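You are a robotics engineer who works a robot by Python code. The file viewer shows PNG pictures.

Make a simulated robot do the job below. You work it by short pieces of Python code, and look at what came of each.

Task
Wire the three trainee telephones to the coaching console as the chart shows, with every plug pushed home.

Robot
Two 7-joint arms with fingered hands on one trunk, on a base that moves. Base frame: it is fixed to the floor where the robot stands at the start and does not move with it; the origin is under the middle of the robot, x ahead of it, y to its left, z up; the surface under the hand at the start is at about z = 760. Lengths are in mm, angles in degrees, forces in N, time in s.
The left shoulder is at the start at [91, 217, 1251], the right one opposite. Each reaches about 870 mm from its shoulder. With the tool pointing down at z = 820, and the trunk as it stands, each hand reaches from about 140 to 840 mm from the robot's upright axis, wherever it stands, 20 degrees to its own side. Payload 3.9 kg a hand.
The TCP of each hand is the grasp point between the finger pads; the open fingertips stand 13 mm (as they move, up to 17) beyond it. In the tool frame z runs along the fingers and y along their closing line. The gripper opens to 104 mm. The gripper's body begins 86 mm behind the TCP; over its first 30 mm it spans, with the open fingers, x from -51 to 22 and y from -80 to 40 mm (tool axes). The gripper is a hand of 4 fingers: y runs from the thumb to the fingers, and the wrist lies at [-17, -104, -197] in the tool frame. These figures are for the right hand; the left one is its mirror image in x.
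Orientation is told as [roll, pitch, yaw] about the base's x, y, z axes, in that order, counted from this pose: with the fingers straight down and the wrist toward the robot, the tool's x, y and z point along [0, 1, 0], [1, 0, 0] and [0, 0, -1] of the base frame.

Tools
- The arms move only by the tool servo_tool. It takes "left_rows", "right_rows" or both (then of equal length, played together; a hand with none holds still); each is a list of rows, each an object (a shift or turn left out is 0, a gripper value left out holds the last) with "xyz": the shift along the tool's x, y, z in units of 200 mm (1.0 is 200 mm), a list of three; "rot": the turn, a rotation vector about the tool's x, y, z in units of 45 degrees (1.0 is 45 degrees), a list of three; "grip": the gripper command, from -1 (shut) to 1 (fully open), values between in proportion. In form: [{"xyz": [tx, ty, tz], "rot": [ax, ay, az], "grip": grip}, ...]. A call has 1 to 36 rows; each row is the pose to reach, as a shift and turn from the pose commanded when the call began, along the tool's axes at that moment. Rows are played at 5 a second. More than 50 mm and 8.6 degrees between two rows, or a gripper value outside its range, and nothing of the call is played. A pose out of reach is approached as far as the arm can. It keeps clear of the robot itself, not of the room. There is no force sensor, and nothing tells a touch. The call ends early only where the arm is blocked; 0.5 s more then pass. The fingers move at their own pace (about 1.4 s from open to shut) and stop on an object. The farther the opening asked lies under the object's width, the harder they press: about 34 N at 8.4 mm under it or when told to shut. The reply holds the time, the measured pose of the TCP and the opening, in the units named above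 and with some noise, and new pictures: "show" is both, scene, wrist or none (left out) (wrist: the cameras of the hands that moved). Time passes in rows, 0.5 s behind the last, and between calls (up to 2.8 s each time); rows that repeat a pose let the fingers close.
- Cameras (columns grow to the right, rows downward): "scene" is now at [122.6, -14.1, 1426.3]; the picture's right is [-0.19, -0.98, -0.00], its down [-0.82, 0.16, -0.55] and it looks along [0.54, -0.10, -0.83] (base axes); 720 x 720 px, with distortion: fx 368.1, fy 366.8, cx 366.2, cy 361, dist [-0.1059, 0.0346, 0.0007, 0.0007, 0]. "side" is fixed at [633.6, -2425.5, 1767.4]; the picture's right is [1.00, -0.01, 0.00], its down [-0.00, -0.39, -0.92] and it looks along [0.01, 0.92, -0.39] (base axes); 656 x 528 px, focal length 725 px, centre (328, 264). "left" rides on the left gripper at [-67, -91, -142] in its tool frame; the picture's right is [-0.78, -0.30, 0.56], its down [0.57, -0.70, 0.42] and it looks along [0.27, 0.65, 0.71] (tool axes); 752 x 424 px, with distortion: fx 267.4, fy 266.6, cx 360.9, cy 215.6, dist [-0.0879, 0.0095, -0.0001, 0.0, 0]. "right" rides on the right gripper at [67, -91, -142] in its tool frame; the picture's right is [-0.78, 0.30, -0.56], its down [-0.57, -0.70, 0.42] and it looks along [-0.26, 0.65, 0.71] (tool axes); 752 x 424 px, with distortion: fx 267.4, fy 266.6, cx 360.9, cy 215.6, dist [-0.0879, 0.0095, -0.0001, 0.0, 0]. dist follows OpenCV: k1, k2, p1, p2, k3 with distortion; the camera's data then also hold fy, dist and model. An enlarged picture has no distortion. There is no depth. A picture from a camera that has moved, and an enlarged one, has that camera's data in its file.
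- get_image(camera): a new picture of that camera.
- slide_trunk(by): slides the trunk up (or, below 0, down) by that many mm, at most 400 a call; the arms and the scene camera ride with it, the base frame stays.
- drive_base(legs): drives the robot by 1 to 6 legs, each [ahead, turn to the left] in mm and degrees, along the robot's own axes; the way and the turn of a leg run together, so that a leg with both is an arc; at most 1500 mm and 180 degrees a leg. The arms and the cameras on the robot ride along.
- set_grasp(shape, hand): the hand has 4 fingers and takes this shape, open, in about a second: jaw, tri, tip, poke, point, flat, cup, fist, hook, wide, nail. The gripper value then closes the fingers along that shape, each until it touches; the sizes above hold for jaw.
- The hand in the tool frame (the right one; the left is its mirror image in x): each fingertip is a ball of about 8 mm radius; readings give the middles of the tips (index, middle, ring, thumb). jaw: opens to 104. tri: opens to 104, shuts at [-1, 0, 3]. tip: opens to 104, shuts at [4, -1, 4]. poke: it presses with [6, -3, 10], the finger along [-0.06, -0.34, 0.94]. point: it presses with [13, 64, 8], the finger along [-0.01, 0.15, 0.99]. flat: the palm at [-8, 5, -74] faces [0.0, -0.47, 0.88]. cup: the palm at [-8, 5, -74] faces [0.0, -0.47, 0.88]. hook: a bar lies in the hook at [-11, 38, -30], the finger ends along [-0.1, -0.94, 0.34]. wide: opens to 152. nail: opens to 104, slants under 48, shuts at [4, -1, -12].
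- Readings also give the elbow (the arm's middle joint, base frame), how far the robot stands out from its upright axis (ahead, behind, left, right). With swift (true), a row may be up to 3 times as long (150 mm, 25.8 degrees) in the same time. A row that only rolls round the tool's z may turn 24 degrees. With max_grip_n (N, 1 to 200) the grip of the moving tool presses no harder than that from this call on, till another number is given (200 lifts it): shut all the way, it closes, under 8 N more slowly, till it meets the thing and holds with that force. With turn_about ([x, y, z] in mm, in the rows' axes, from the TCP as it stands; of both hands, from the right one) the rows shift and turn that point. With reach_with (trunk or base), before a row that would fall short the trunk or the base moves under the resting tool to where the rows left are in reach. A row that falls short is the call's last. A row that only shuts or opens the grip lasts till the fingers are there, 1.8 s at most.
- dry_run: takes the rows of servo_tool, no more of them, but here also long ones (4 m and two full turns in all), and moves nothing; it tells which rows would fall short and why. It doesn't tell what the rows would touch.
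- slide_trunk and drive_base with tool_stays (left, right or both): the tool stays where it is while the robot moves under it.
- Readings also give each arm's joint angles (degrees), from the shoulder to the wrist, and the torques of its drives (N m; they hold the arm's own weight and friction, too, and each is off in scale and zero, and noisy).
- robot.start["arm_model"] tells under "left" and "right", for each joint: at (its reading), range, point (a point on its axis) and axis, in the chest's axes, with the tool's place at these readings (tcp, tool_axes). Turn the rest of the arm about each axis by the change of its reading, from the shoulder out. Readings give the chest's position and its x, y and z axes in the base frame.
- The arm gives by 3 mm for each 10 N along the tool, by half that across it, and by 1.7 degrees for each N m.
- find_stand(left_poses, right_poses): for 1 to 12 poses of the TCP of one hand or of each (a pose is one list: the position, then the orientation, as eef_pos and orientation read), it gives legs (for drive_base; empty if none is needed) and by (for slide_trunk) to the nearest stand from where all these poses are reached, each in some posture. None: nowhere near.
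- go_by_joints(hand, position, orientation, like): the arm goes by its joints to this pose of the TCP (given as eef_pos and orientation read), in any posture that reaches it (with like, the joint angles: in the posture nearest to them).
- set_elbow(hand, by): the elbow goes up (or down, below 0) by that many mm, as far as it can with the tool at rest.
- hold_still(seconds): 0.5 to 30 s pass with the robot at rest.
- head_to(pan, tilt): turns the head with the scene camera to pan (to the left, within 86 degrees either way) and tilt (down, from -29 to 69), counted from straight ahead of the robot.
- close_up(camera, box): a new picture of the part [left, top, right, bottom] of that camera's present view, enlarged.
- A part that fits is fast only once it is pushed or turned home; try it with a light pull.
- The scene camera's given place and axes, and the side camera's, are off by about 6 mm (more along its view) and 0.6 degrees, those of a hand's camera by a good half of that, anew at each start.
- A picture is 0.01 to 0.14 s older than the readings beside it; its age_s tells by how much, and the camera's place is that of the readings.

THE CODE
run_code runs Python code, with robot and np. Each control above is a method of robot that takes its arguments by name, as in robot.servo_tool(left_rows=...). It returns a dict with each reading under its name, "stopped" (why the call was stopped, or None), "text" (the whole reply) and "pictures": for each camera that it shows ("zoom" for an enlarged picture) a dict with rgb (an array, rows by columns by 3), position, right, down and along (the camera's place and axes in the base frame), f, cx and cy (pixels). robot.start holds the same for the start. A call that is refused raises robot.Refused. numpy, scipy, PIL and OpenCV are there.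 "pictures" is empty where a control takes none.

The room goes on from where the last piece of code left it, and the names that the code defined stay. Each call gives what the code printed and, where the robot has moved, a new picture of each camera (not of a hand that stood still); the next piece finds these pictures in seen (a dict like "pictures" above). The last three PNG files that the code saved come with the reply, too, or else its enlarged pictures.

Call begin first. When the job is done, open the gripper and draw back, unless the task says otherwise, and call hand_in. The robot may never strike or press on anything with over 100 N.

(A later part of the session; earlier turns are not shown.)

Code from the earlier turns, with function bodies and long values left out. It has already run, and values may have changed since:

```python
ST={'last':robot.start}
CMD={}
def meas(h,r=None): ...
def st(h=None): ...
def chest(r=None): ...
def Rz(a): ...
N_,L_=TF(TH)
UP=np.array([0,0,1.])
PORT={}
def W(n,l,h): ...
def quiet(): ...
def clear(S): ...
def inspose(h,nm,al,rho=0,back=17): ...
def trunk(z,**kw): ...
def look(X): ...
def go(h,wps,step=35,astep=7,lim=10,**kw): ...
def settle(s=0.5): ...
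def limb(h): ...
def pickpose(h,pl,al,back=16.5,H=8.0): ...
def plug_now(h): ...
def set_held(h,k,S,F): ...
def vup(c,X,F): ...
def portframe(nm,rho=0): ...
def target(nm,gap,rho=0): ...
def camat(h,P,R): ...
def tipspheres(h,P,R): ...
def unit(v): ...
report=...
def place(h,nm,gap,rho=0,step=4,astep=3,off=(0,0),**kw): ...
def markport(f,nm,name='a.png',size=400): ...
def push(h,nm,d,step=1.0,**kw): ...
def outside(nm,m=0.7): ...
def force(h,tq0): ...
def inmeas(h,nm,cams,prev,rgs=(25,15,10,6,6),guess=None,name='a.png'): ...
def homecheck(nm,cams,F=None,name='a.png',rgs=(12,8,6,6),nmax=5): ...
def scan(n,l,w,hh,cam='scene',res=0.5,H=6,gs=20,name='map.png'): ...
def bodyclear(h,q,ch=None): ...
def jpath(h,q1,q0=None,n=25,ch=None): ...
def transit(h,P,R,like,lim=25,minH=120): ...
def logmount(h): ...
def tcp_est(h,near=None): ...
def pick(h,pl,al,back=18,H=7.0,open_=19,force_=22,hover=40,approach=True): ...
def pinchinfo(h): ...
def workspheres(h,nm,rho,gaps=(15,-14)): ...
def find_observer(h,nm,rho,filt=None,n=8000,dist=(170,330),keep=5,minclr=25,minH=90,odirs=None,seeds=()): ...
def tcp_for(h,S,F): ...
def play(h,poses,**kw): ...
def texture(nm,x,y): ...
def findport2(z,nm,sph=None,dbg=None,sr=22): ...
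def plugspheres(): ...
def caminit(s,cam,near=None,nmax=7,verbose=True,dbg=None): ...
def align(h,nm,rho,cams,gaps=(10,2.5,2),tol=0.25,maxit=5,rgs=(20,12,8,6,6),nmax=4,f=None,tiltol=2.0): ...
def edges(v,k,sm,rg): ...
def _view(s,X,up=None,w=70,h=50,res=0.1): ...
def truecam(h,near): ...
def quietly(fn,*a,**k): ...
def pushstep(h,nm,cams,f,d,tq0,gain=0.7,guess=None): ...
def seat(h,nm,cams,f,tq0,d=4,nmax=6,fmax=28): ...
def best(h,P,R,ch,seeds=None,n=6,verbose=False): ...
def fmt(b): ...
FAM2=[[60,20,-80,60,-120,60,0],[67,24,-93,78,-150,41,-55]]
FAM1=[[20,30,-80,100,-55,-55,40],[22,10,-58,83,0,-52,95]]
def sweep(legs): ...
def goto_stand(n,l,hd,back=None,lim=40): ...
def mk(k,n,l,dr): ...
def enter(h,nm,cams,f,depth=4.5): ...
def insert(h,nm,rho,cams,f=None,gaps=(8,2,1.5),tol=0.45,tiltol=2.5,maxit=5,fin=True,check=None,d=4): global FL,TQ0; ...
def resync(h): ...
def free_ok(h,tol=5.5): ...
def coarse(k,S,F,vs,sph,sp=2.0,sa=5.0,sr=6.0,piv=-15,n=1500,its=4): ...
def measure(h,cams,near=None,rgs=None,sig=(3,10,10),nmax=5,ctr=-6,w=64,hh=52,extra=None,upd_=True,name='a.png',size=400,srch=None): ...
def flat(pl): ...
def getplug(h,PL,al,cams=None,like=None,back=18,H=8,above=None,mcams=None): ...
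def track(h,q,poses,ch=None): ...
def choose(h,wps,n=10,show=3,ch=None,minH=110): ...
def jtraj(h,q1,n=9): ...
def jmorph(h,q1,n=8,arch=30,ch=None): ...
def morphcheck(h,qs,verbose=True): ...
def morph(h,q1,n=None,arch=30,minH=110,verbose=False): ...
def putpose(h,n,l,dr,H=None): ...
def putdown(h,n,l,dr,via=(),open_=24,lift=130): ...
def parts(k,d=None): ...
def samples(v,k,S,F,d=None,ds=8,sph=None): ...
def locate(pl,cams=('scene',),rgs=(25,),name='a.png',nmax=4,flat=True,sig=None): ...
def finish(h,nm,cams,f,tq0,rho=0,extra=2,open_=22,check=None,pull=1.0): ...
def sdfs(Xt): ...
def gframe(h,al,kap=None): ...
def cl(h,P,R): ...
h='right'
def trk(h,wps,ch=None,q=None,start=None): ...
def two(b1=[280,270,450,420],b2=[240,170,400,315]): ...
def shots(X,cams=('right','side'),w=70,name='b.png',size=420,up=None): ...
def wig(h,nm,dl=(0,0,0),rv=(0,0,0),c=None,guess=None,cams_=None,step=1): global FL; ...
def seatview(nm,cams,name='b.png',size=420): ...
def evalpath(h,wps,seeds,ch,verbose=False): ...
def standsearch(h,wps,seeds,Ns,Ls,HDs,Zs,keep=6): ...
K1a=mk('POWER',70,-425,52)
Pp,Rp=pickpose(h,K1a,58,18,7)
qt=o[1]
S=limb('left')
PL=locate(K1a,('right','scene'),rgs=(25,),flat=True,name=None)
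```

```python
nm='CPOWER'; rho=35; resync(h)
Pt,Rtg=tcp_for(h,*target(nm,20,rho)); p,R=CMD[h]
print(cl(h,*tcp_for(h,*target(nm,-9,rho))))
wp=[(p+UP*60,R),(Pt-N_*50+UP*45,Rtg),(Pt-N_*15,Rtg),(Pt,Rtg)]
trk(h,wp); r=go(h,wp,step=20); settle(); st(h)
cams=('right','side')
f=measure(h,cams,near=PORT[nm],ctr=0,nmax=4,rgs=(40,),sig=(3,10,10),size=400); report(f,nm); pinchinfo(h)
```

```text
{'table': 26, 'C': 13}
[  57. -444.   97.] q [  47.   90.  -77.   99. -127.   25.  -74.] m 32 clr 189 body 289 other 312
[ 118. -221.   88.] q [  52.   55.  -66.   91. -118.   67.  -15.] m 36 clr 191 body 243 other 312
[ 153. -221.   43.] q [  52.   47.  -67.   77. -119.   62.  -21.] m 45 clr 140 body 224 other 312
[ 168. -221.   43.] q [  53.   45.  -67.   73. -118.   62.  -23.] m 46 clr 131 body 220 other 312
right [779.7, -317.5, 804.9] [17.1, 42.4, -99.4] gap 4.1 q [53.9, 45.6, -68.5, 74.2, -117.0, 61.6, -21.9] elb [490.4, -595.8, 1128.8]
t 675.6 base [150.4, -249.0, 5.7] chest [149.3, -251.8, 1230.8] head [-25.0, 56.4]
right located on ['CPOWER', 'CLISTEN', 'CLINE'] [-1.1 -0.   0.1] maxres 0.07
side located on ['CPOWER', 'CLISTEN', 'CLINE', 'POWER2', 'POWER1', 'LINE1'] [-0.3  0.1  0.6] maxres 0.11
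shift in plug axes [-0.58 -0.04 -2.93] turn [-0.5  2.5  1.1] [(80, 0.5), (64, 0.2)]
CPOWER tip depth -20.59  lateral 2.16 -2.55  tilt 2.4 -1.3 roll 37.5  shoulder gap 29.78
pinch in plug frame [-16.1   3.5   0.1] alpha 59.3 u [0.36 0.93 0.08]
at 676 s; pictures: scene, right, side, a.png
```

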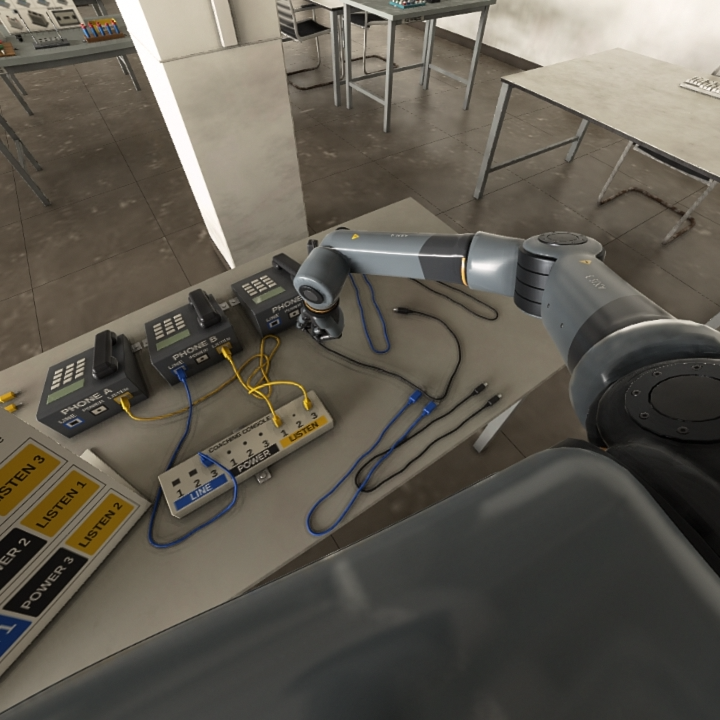

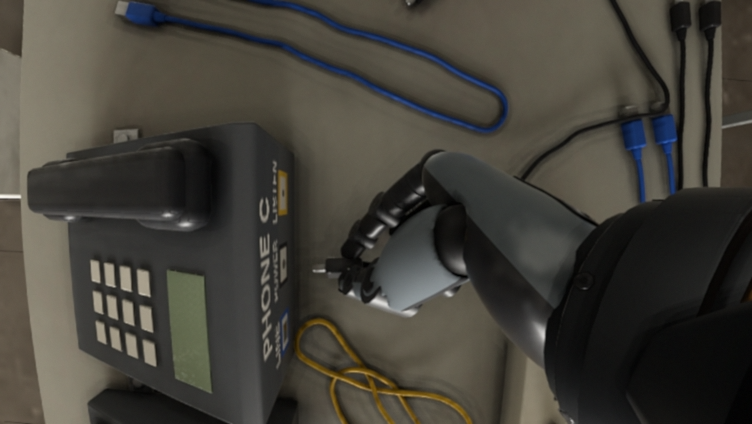

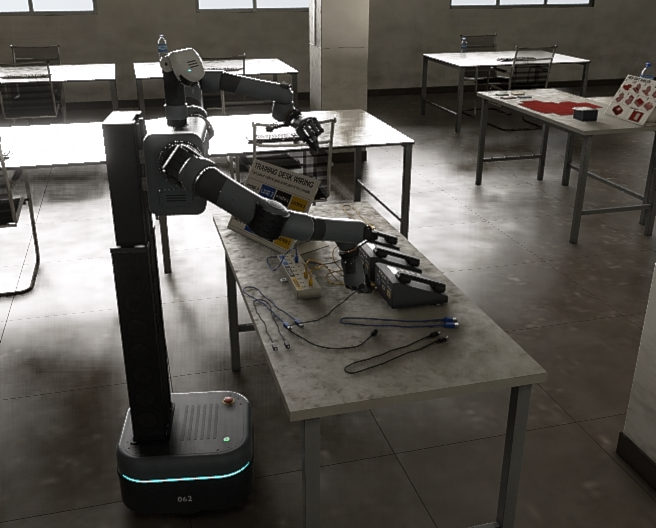

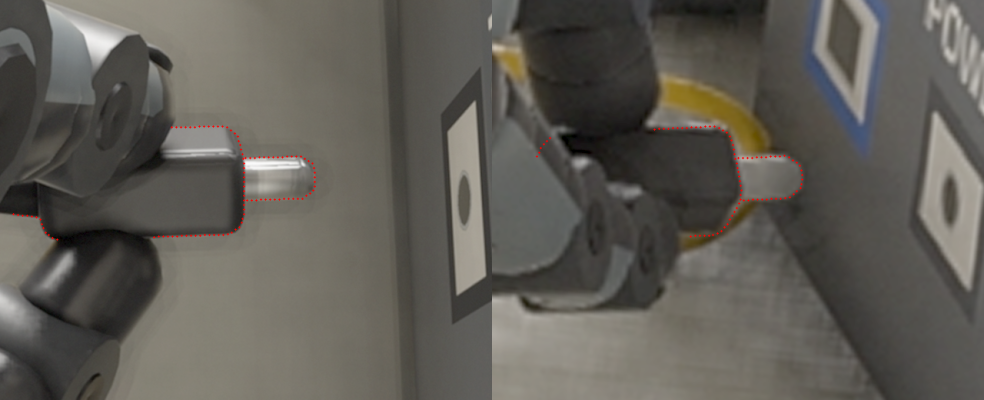

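```python
def tipgap(h):
    t=np.array(ST['last'][h+'_fingertips']); return np.linalg.norm(t[0]-t[3])-16
def seat(h,nm,cams,f,tq0,d=4,nmax=6,fmax=24):
    for i in range(nmax):
        f=pushstep(h,nm,cams,f,d,tq0,gain=1.0)
        if f['gap']<0.5 or f['force'][0]>fmax or tipgap(h)<2.5: break
    return f
resync(h)
g=insert(h,nm,rho,cams,gaps=(8,2,1.5),maxit=6,tol=0.5,d=3.5)
```

```text
[3, 6] [-0.4   0.26  0.91] turn [ 0.8 -1.1 -0.4] [(69, 0.4), (65, 0.5)] | CPOWER tip depth -8.40  lateral -0.50 0.98  tilt -1.0 0.7 roll 38.3  shoulder gap 17.60
[3, 6] [ 0.65 -0.94 -0.75] turn [-2.2  0.9  0.3] [(70, 0.4), (68, 0.3)] | CPOWER tip depth -1.34  lateral -0.17 -1.25  tilt -0.2 0.1 roll 36.0  shoulder gap 10.54
[3, 6] [-0.35 -0.6  -0.14] turn [ 0.2 -0.2 -0.4] [(68, 0.5), (69, 0.5)] | CPOWER tip depth -1.85  lateral -0.48 -0.48  tilt -0.7 0.0 roll 36.2  shoulder gap 11.05
[3, 6] [0.21 0.68 0.57] turn [-0.2  0.3  0.3] [(67, 0.6), (64, 0.4)] | CPOWER tip depth -1.29  lateral 0.28 0.86  tilt -0.3 -0.0 roll 36.0  shoulder gap 10.49
[3, 6] [ 0.09 -0.25 -0.5 ] turn [ 0.5 -0.2 -0.2] [(68, 0.5), (65, 0.3)] | CPOWER tip depth -1.41  lateral 0.04 -0.53  tilt -0.6 0.1 roll 36.5  shoulder gap 10.61
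[3, 6] [-0.55  0.44  0.17] turn [-1.8 -0.5 -2.3] [(69, 0.6), (62, 0.4)] | CPOWER tip depth -2.06  lateral -0.09 0.25  tilt -2.7 -0.9 roll 34.8  shoulder gap 11.25
enter F [ 2.9  0.7 -1.1] | CPOWER tip depth 1.80  lateral -0.04 -0.09  tilt 1.0 -5.4 roll 31.4  shoulder gap 7.36 | lag 2.7 tcp off [-0.4 -1.   1.3] tips [[7.5, 9.1, 4.3], [-2.3, -10.5, 2.3]] 4.7 [(60, 0.5), (44, 0.4)]
push 3.5 lat [ 0.4 -2. ] F [ 7.5 -0.8 -1.4] | CPOWER tip depth 3.66  lateral -0.56 -0.16  tilt -1.8 -4.3 roll 32.0  shoulder gap 5.51 | lag 4.3 tcp off [-2.7 -2.6  1.5] tips [[7.9, 8.3, 4.4], [-0.8, -9.9, 2.0]] 4.7 [(54, 0.4), (41, 0.4)]
push 3.5 lat [-0.6 -1.5] F [11.5 -0.9 -2.6] | CPOWER tip depth 4.95  lateral -0.79 -0.23  tilt -1.4 -0.7 roll 33.8  shoulder gap 4.25 | lag 6.6 tcp off [-3.4 -0.3  2.7] tips [[7.6, 9.2, 4.1], [-1.4, -11.3, 3.0]] 4.7 [(46, 0.3), (37, 0.4)]
push 3.5 lat [-0.5 -0.2] F [11.3 -2.4 -2. ] | CPOWER tip depth 9.28  lateral -0.96 -0.55  tilt -1.5 -0.8 roll 34.3  shoulder gap -0.08 | lag 5.7 tcp off [-4.2 -1.7  1.4] tips [[7.6, 9.2, 4.1], [-1.4, -11.3, 3.0]] 4.7 [(30, 0.1), (21, 0.5)]
pressed 13.8 N, pulled -2.7 N
CPOWER tip depth 9.16  lateral -0.46 -1.00  tilt -0.4 -1.0 roll 42.0  shoulder gap 0.03
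[(92, 1.1), (86, 0.5)]
at 705 s; pictures: scene, right, side, a.png
```

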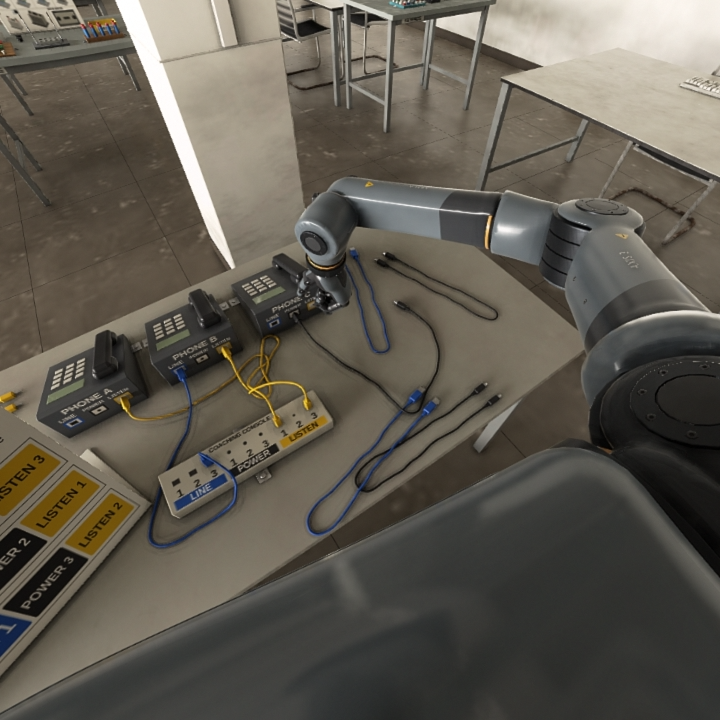

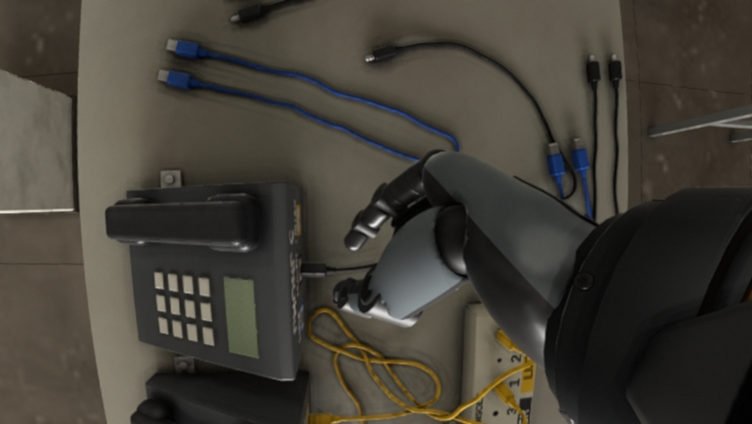

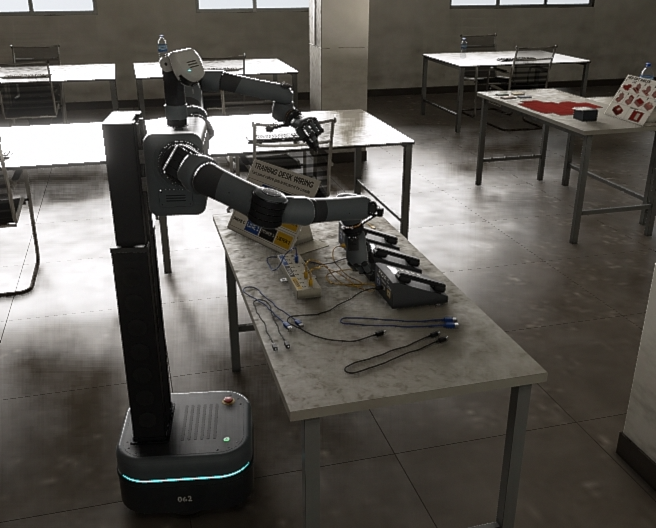

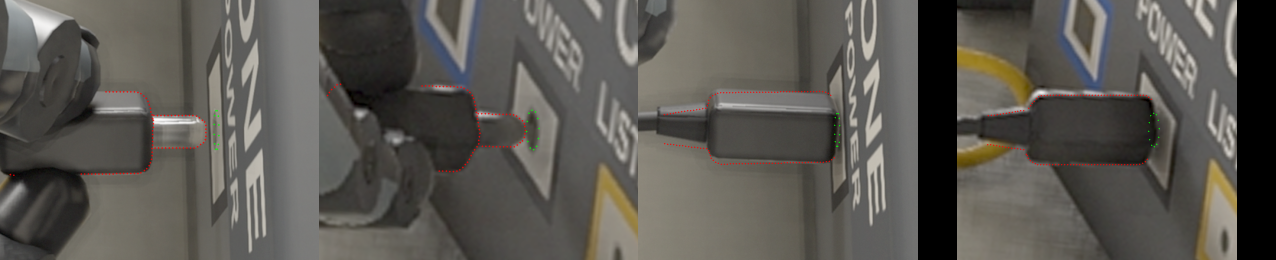

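```python
p,R=CMD[h]; go(h,[(p+UP*100-N_*20,R)]); settle()
im=scan(0,-400,480,460,res=0.6,gs=20)
```

```text
at 706 s; pictures: scene, right, side, map.png
```

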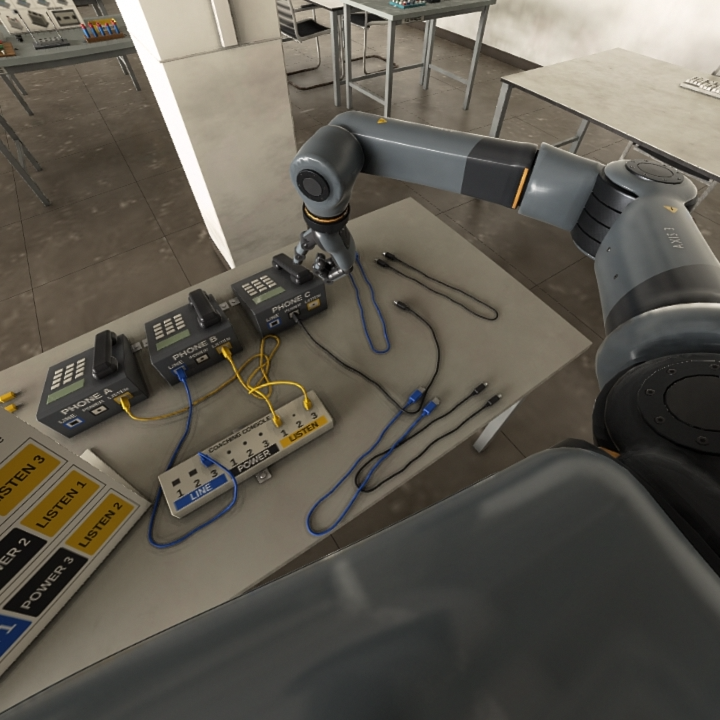

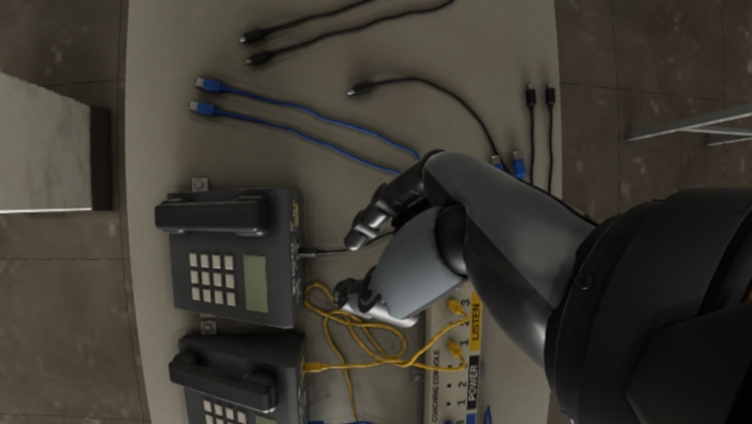

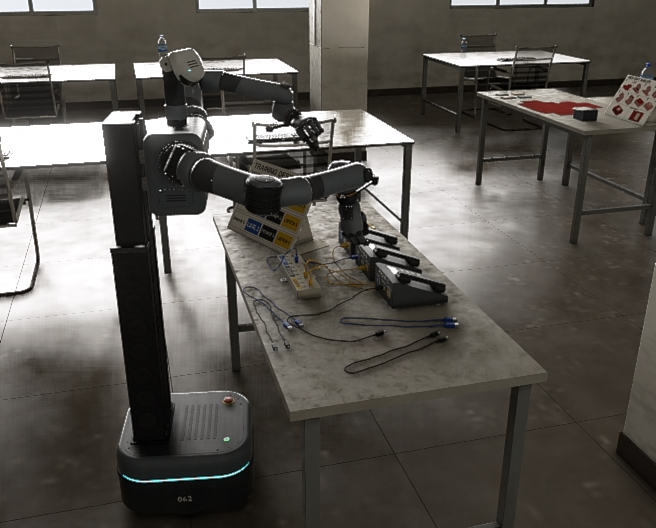

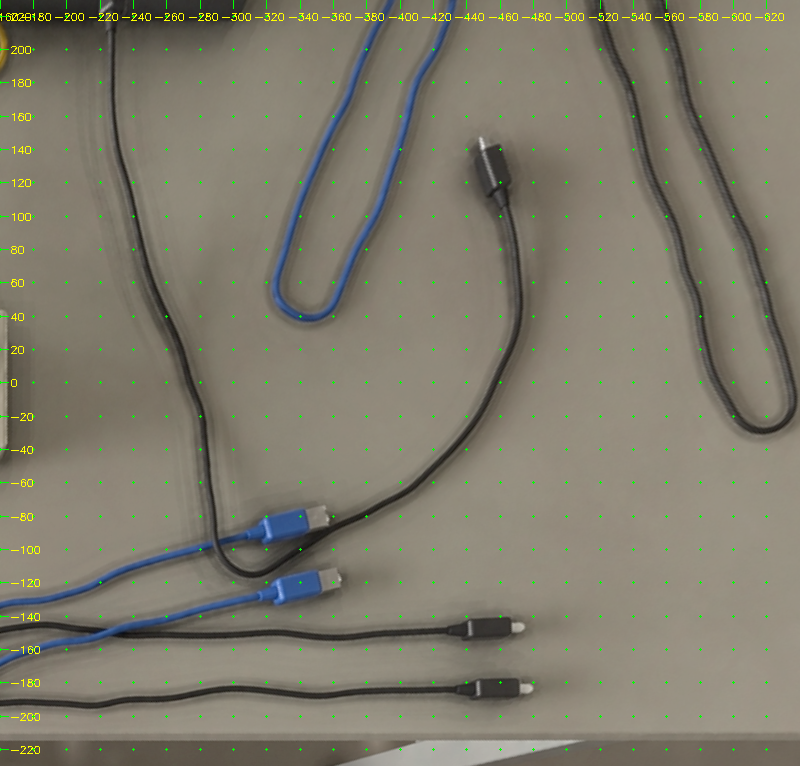

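```python
PL=locate(mk('POWER',140,-451,15),('scene','right'),rgs=(60,),flat=False,name='a.png')
nm='POWER3'; FAM1b=FAM1+[[-33,42,-15,106,-2,-28,102],[-12,57,-18,95,19,-34,106]]
Pp,Rp=pickpose(h,PL,56,18,7); Pi,Ri=inspose(h,nm,56,0)
Rm=pickpose(h,mk('POWER',0,0,80),45,18,7)[1]
wps2=[(Pp+UP*150,Rp),(Pp,Rp),(Pp+UP*150,Rp),(W(140,-200,230),Rm),(W(110,40,220),Ri),(Pi+UP*100+N_*30,Ri),(Pi+UP*30,Ri),(Pi-UP*10,Ri)]
c,C=chest()
for z in (1260,1320,1380,1440):
    for nmf,fam in (('1',FAM1b),('2',FAM2)):
        o=evalpath(h,wps2,fam,(c+UP*(z-c[2]),C)); print(z,nmf,'sc %.0f'%o[0],None if o[1] is None else (o[1].round().tolist(),o[2].round().tolist()),'m %.0f clr %.0f body %.0f'%o[3:6])
print(cl(h,Pi,Ri))
```

```text
plug at [ 138.4 -451.     6.1] dir 18.0 pitch -0.5 roll 2.6 [(127, 0.3), (123, 0.3)]
1260 1 sc 21 ([8.0, 20.0, -5.0, 101.0, -7.0, -78.0, 102.0], [-15.0, 20.0, -45.0, 96.0, -62.0, 4.0, 9.0]) m 26 clr 41 body 78
1260 2 sc -328 ([64.0, 79.0, -85.0, 96.0, -134.0, 55.0, -35.0], [8.0, 40.0, -53.0, 114.0, -163.0, 18.0, -171.0]) m -328 clr 124 body 73
1320 1 sc 23 ([6.0, 19.0, -7.0, 93.0, -10.0, -69.0, 105.0], [-20.0, 5.0, -34.0, 82.0, -63.0, 17.0, -5.0]) m 28 clr 50 body 35
1320 2 sc -354 ([63.0, 73.0, -91.0, 89.0, -139.0, 50.0, -29.0], [3.0, 33.0, -50.0, 101.0, -163.0, 6.0, -171.0]) m -354 clr 124 body 100
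1380 1 sc 10 ([6.0, 15.0, -6.0, 83.0, -14.0, -59.0, 107.0], [-17.0, -3.0, -28.0, 66.0, -55.0, 25.0, -21.0]) m 20 clr 63 body 9
1380 2 sc -371 ([59.0, 65.0, -93.0, 81.0, -144.0, 46.0, -24.0], [2.0, 25.0, -48.0, 83.0, -163.0, -9.0, -171.0]) m -371 clr 124 body 118
1440 1 sc -21 ([8.0, 13.0, -7.0, 70.0, -18.0, -49.0, 112.0], [24.0, 18.0, -86.0, 46.0, -121.0, -38.0, 115.0]) m -21 clr 91 body 73
1440 2 sc -375 ([58.0, 55.0, -100.0, 69.0, -147.0, 41.0, -17.0], [6.0, 17.0, -47.0, 59.0, -163.0, -26.0, -171.0]) m -375 clr 115 body 83
{'table': 36, 'console': 13, 'plugs': 5}
at 706 s; pictures: a.png
```

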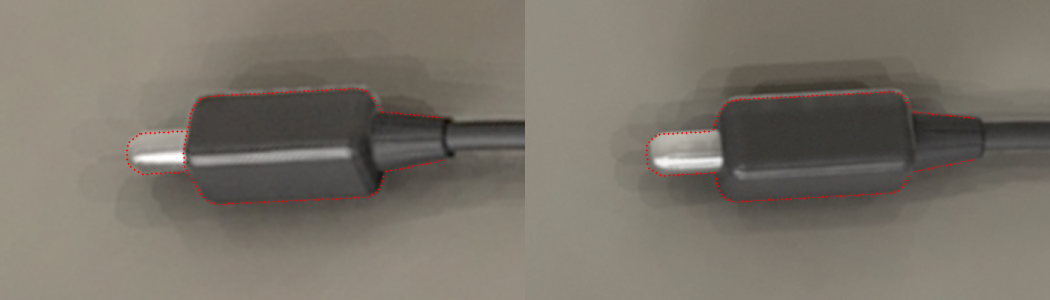

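```python
trunk(1320)
def tomorph(h,qt,tries=4,**kw):
    for i in range(tries):
        r=morph(h,qt,**kw)
        if r is not None: break
    CMD[h]=meas(h); st(h); return r
o=evalpath(h,[(Pp+UP*220,Rp)]+wps2,FAM1b,chest()); print(o[1].round(),o[0])
r=tomorph(h,o[1])
if r is not None:
    go(h,[(Pp+UP*90,Rp)]); settle()
    PL=locate(flat(PL),('right','scene'),rgs=(25,),flat=True,name='b.png')
```

```text
[  9.  20.  -5. 101.  -7. -79. 101.] 20.871398807792623
morph 7 env,other,body,H [181. 311. 112. 221.]
right [790.7, -560.3, 988.2] [32.7, 10.0, -72.3] gap 22.5 q [8.8, 18.0, -3.3, 101.2, -8.1, -78.7, 99.2] elb [323.0, -545.6, 1055.6]
t 717.0 base [150.4, -249.0, 5.7] chest [149.4, -252.8, 1322.2] head [-25.0, 56.4]
plug at [ 138.7 -450.9    5.5] dir 3.8 pitch -2.2 roll -0.1 [(59, 1.1)]
at 719 s; pictures: scene, right, left, side, b.png
```

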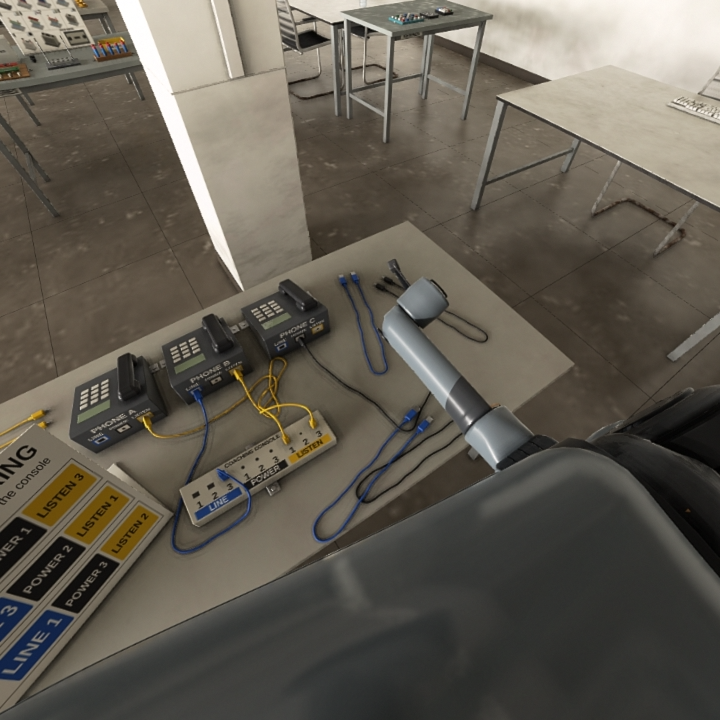

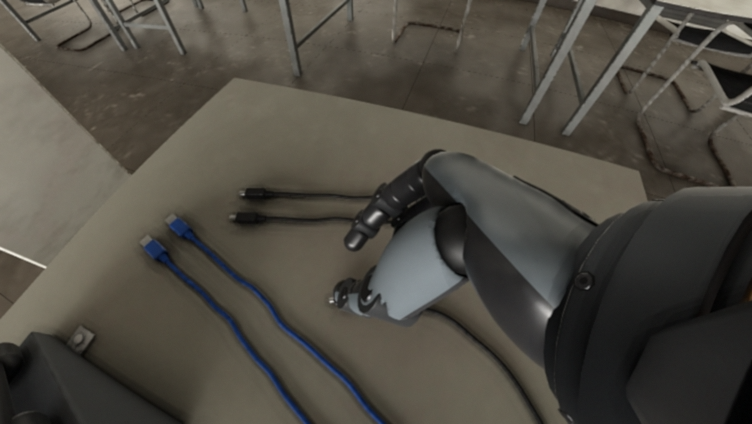

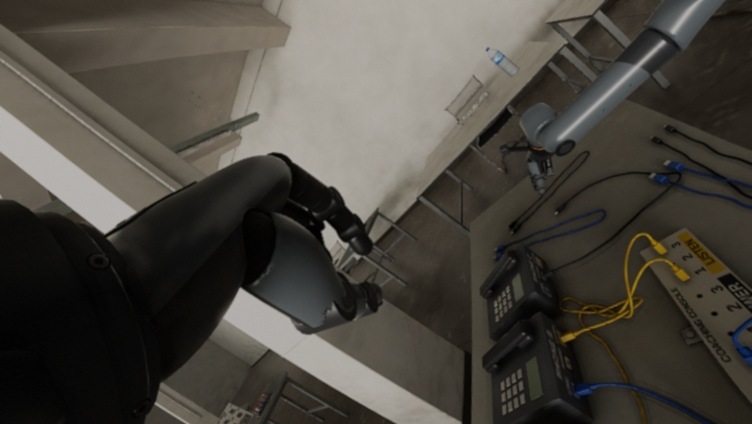

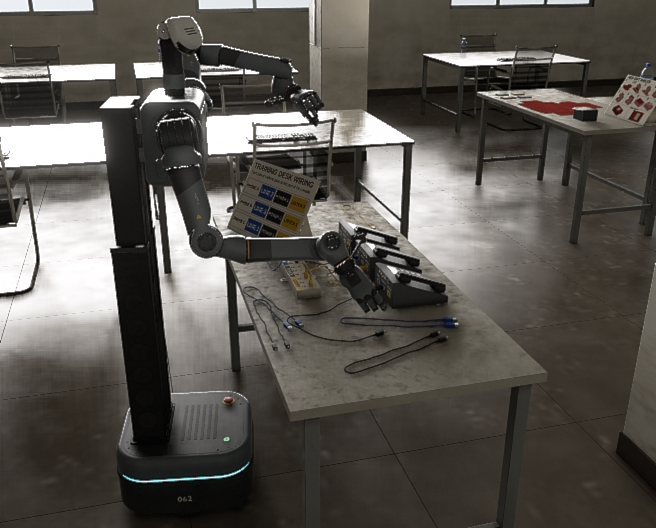

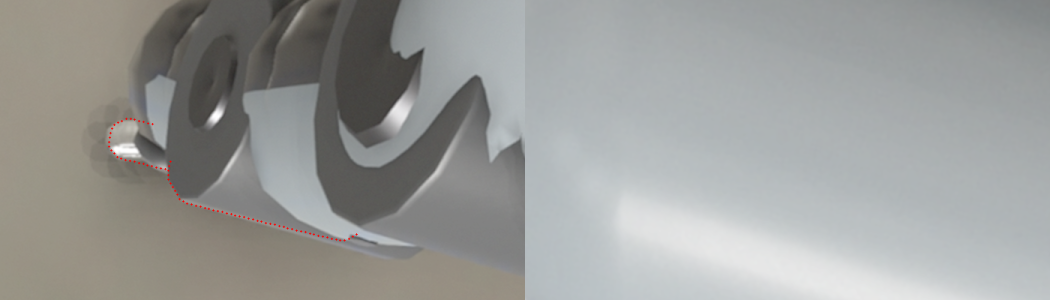

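```python
PL=mk('POWER',138.4,-451.0,18.0)
if pick(h,PL,56,back=18,H=7):
    f=measure(h,('right','side','left'),rgs=(30,),nmax=3,name='a.png',size=330); pinchinfo(h)
```

```text
tcp error [ 2.1 -1.2 -0.7]
at table: off [-1.1  0.1  3. ] [[8.3, 15.5, 3.5], [-0.2, -17.5, 2.9]]
closed: off [1.4 2.2 3.2] [[8.0, 7.9, 4.5], [-1.9, -10.1, 2.0]] 6.4
lifted [[7.7, 10.1, 4.2], [0.6, -12.1, 2.7]] 7.0
right located on [] [0. 0. 0.] maxres 0
side located on ['CLISTEN', 'CLINE', 'APOWER'] [-0.1  0.3 -0.1] maxres 0.11
left located on [] [0. 0. 0.] maxres 0
shift in plug axes [-2.07 -0.37  1.15] turn [-9.1  3.4  0.3] [(99, 0.5), (56, 0.5), (60, 0.4)]
pinch in plug frame [-15.8   1.8  -1.8] alpha 56.1 u [ 0.43  0.9  -0.1 ]
at 728 s; pictures: scene, right, side, a.png
```

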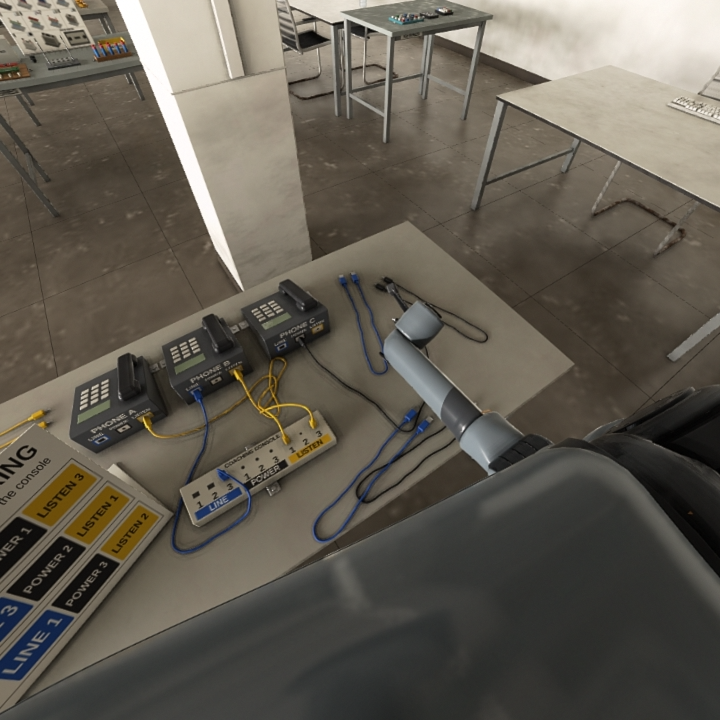

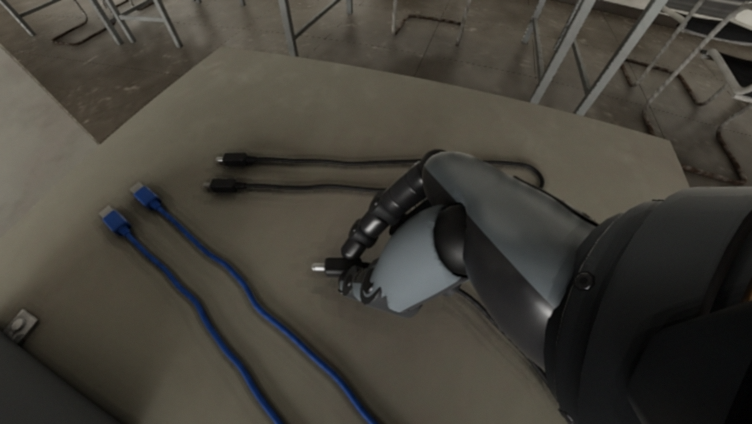

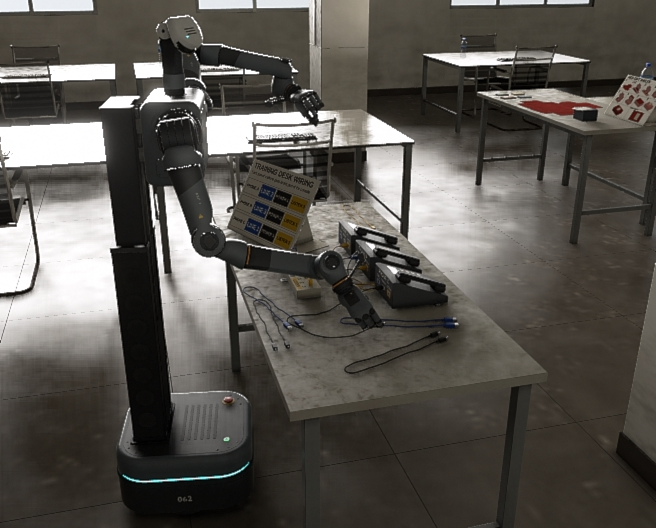

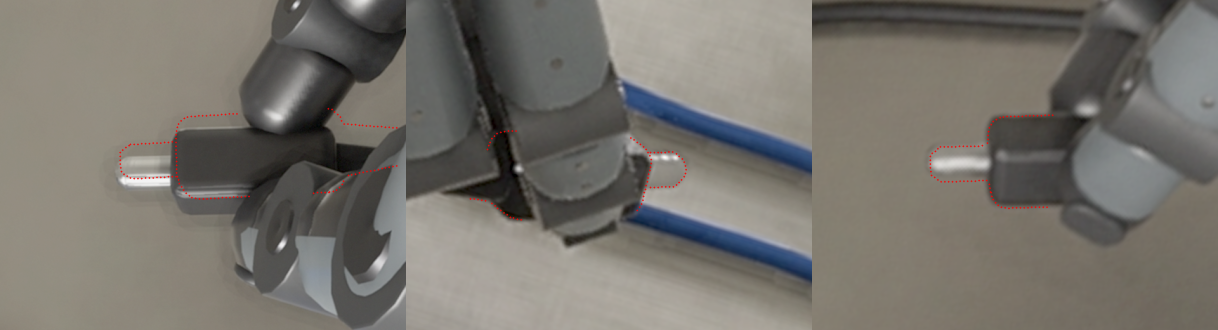

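```python
resync(h); p,R=CMD[h]
Pt,Rtg=tcp_for(h,*target(nm,20,0))
wp=[(p+UP*170,R),(W(150,-200,250),Rm),(W(130,0,240),Rz(-25)@Rtg)]
trk(h,wp); r=go(h,wp,step=20); settle(); st(h); print(tipgap(h)); look(W(80,-150,50)); two([230,270,470,480],[240,170,420,345])
```

```text
[ 115. -457.  207.] q [  8.  17.  -4.  99. -10. -76. 100.] m 37 clr 162 body 85 other 314
[ 150. -200.  250.] q [ 13.  20. -16. 107.  33. -68.  59.] m 34 clr 238 body 98 other 314
[130.   0. 240.] q [ 28.  21. -70.  97. -41. -52.  31.] m 33 clr 176 body 100 other 228
right [688.8, -112.8, 1001.2] [-53.7, -18.2, 69.2] gap 5.8 q [28.6, 21.7, -69.7, 97.2, -40.4, -52.0, 31.1] elb [402.4, -520.5, 1083.8]
t 737.8 base [150.4, -249.0, 5.7] chest [149.7, -252.7, 1321.7] head [-25.0, 56.4]
6.275322668818962
at 739 s; pictures: scene, right, side, a.png, b.png
```

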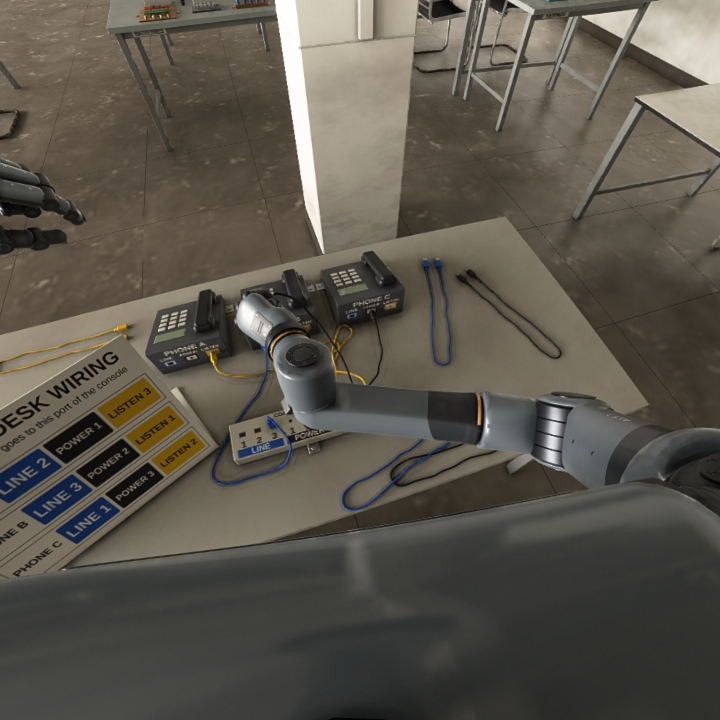

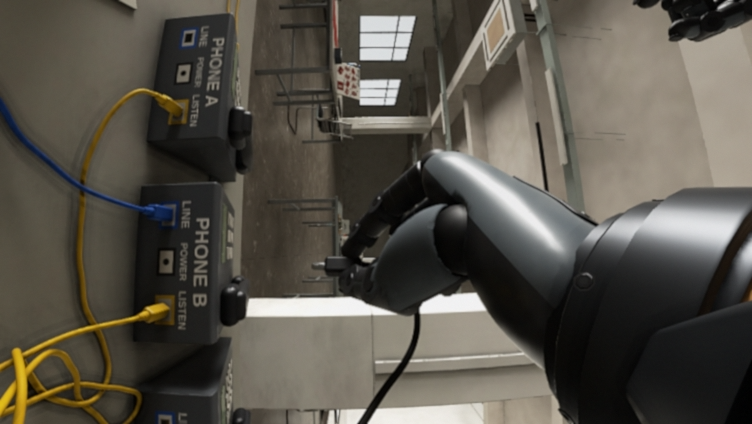

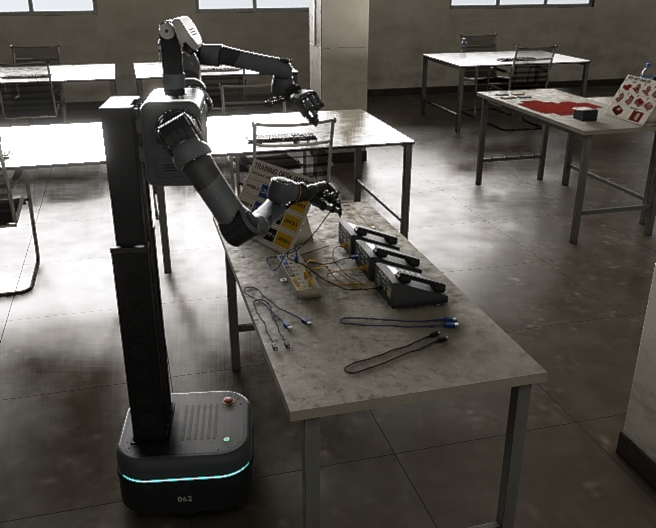

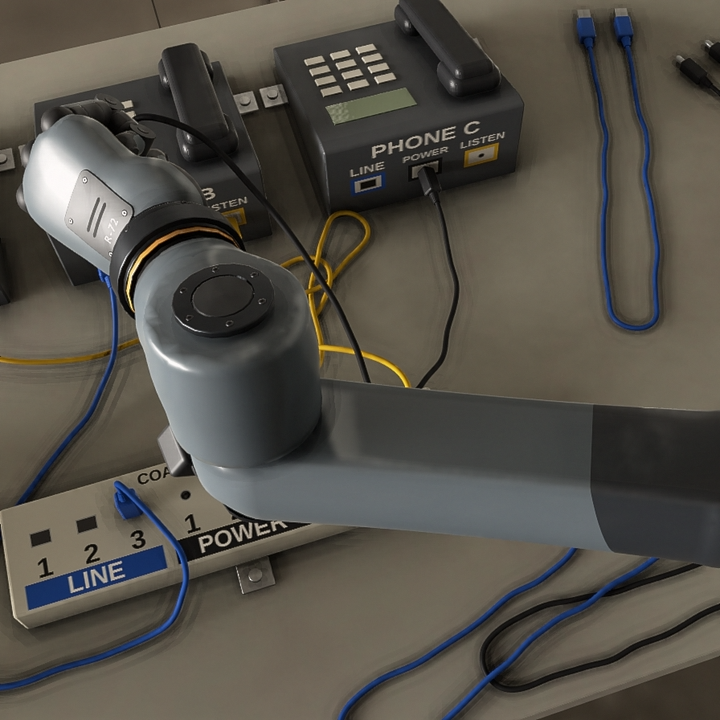

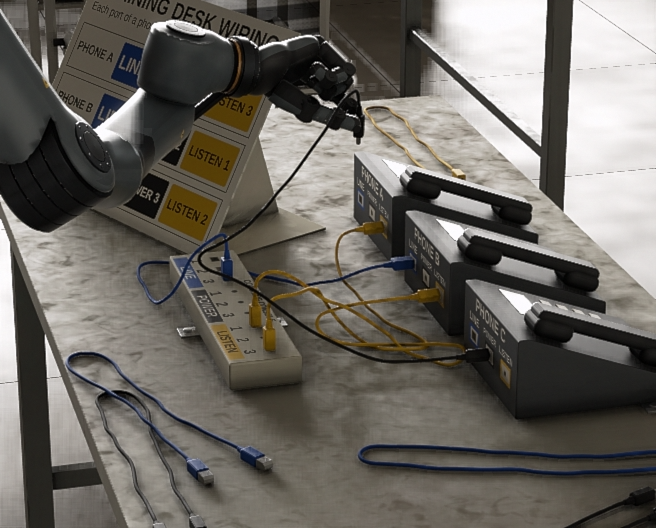

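```python
wp=[(W(90,-40,200),Rz(-10)@Rtg),(Pt+UP*60,Rtg),(Pt+UP*10,Rtg)]
trk(h,wp); r=go(h,wp,step=18); settle(); st(h); print(tipgap(h)); two([230,270,470,480],[240,170,420,345])
f=measure(h,('right','side'),near=PORT[nm],ctr=0,nmax=4,rgs=(60,),sig=(3,10,15),size=330,name='c.png'); report(f,nm); pinchinfo(h)
```

```text
[ 90. -40. 200.] q [ 23.  38. -69. 102. -51. -30.  41.] m 42 clr 148 body 112 other 296
[ -2. -36. 144.] q [  9.  43. -65. 102. -88. -16.  67.] m 41 clr 135 body 113 other 314
[ -2. -36.  94.] q [  14.   41.  -70.   92. -103.  -20.   86.] m 47 clr 99 body 127 other 314
right [569.2, -182.0, 855.2] [-54.0, -18.3, 94.1] gap 7.6 q [15.6, 41.3, -72.0, 92.5, -101.0, -21.3, 85.5] elb [341.3, -622.1, 1099.2]
t 742.6 base [150.4, -249.0, 5.7] chest [149.7, -252.7, 1321.6] head [-9.0, 59.4]
7.2854031530484775
right located on ['POWER3', 'POWER2', 'BPOWER', 'POWER1', 'APOWER', 'ALINE'] [ 0.4  0.6 -0. ] maxres 0.08
side located on ['POWER2', 'POWER1', 'BPOWER', 'CLINE'] [-0.1 -0.3  0.3] maxres 0.14
shift in plug axes [ 0.47 -1.9  -3.53] turn [10.7 -2.1  2.6] [(68, 0.3), (83, 0.5)]
POWER3 tip depth -29.55  lateral -1.99 -2.88  tilt 2.7 1.9 roll 1.8  shoulder gap 38.73
pinch in plug frame [-16.8   4.3  -0.5] alpha 58.7 u [0.31 0.95 0.04]
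at 743 s; pictures: scene, right, side, a.png, b.png, c.png
```

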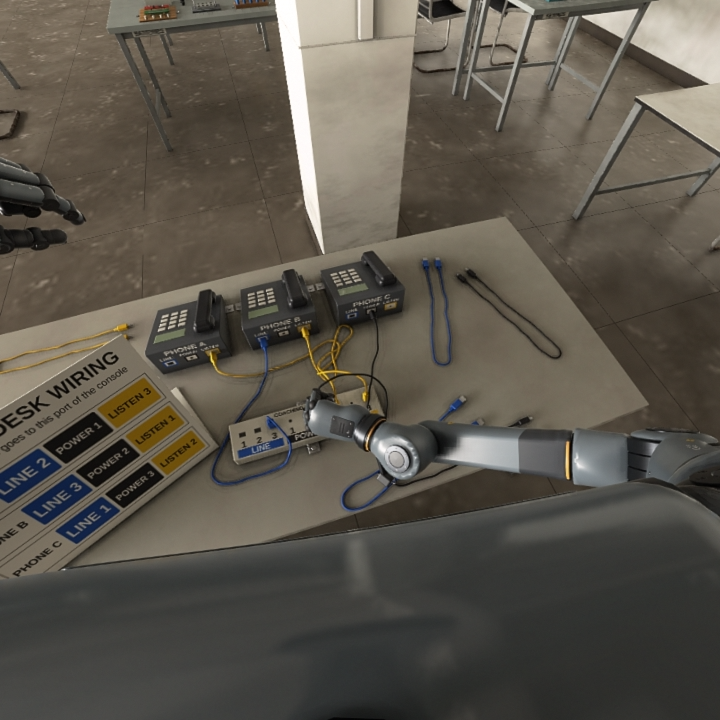

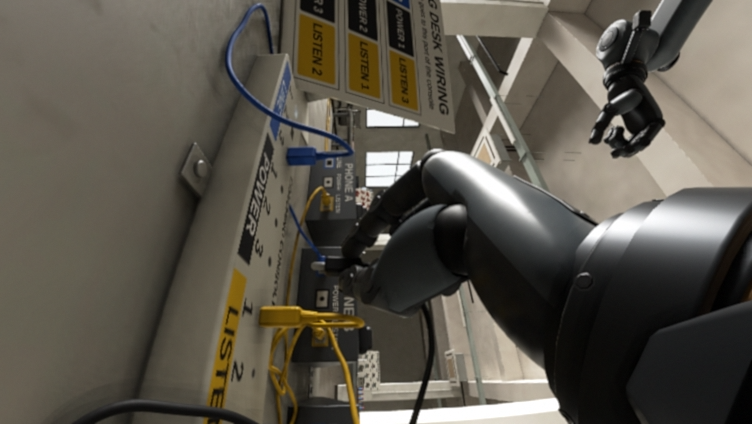

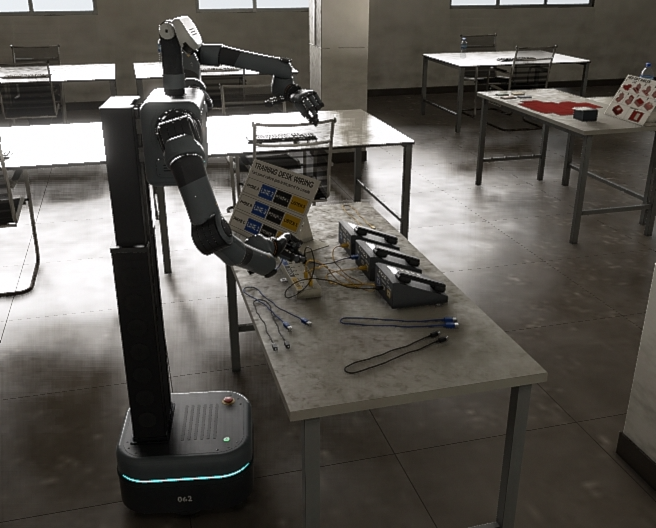

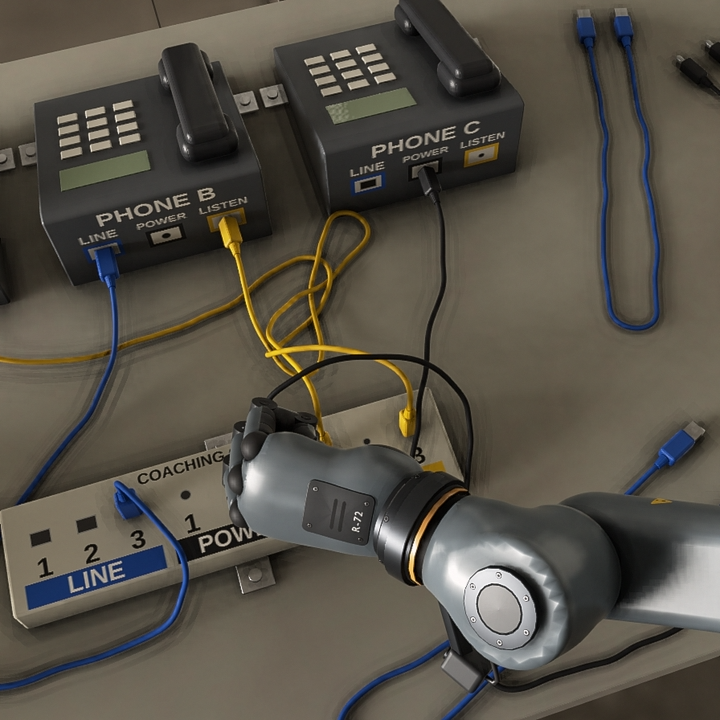

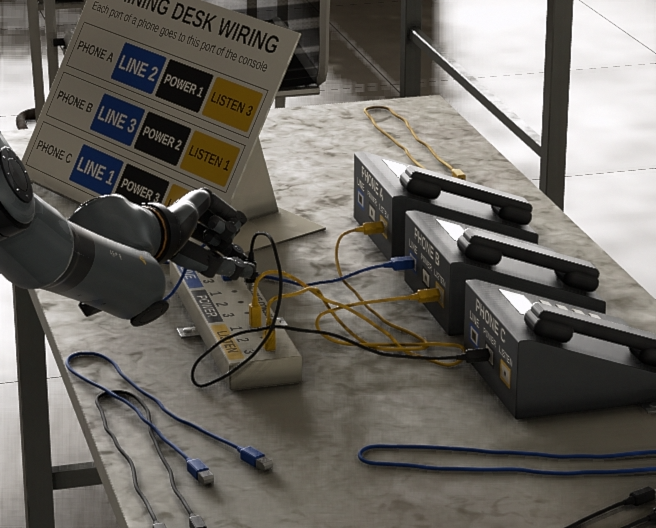

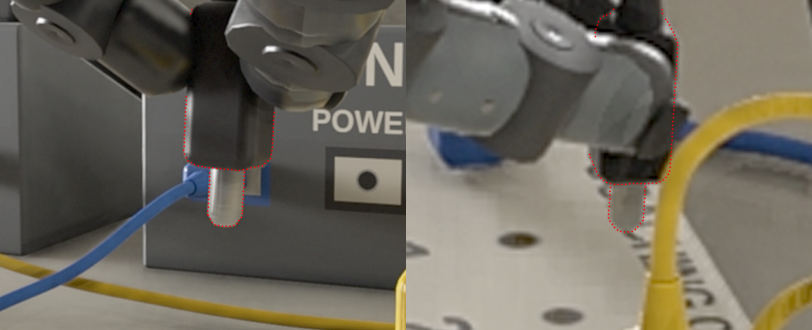

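```python
resync(h)
for rho in (-20,-10,0,10): print(rho,[cl(h,*tcp_for(h,*target(nm,gp,rho))) for gp in (-9,)])
rho=-8
Pt,Rtg=tcp_for(h,*target(nm,14,rho)); trk(h,[(Pt,Rtg),(Pt-UP*30,Rtg)])
go(h,[(Pt,Rtg)],step=6,astep=3,lim=3); settle()
FL=align(h,nm,rho,cams,gaps=(8,2,1.5),tol=0.5,maxit=5)
```

```text
-20 [{'table': 27, 'console': 12, 'plugs': 21}]
-10 [{'table': 27, 'console': 12, 'plugs': 15}]
0 [{'table': 27, 'console': 12, 'plugs': 10}]
10 [{'table': 27, 'console': 12, 'plugs': 4}]
[ -6. -32.  78.] q [  7.  34. -68.  88. -98. -27.  72.] m 53 clr 71 body 129 other 314
[ -6. -32.  48.] q [  10.   32.  -71.   81. -103.  -30.   80.] m 55 clr 47 body 137 other 314
[4, 4] [-0.   -0.75  0.58] turn [ 0.8  0.7 -0.4] [(62, 0.4), (55, 0.4)] | POWER3 tip depth -8.01  lateral -0.88 0.33  tilt -0.2 -0.7 roll 10.6  shoulder gap 17.20
[4, 4] [-0.23  0.01 -0.67] turn [ 0.1 -0.2 -0.2] [(65, 0.4), (43, 0.2)] | POWER3 tip depth -2.24  lateral 0.09 -0.63  tilt -0.5 -0.6 roll 10.7  shoulder gap 11.44
[3, 4] [0.4  0.93 0.41] turn [-1.7 -0.3 -0.4] [(67, 0.4), (48, 0.3)] | POWER3 tip depth -1.08  lateral 0.77 0.61  tilt -0.9 -0.4 roll 9.0  shoulder gap 10.28
[3, 4] [ 0.98 -0.87  0.31] turn [ 3.2 -2.5  0.3] [(65, 0.4), (41, 0.4)] | POWER3 tip depth -0.54  lateral -0.95 0.57  tilt -1.1 2.2 roll 12.2  shoulder gap 9.73
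[3, 4] [-0.42  0.41  0.21] turn [-3.   0.4  0.2] [(67, 0.4), (45, 0.1)] | POWER3 tip depth -1.92  lateral 0.40 0.23  tilt 0.3 -0.3 roll 9.2  shoulder gap 11.12
at 750 s; pictures: scene, right, side, a.png
```

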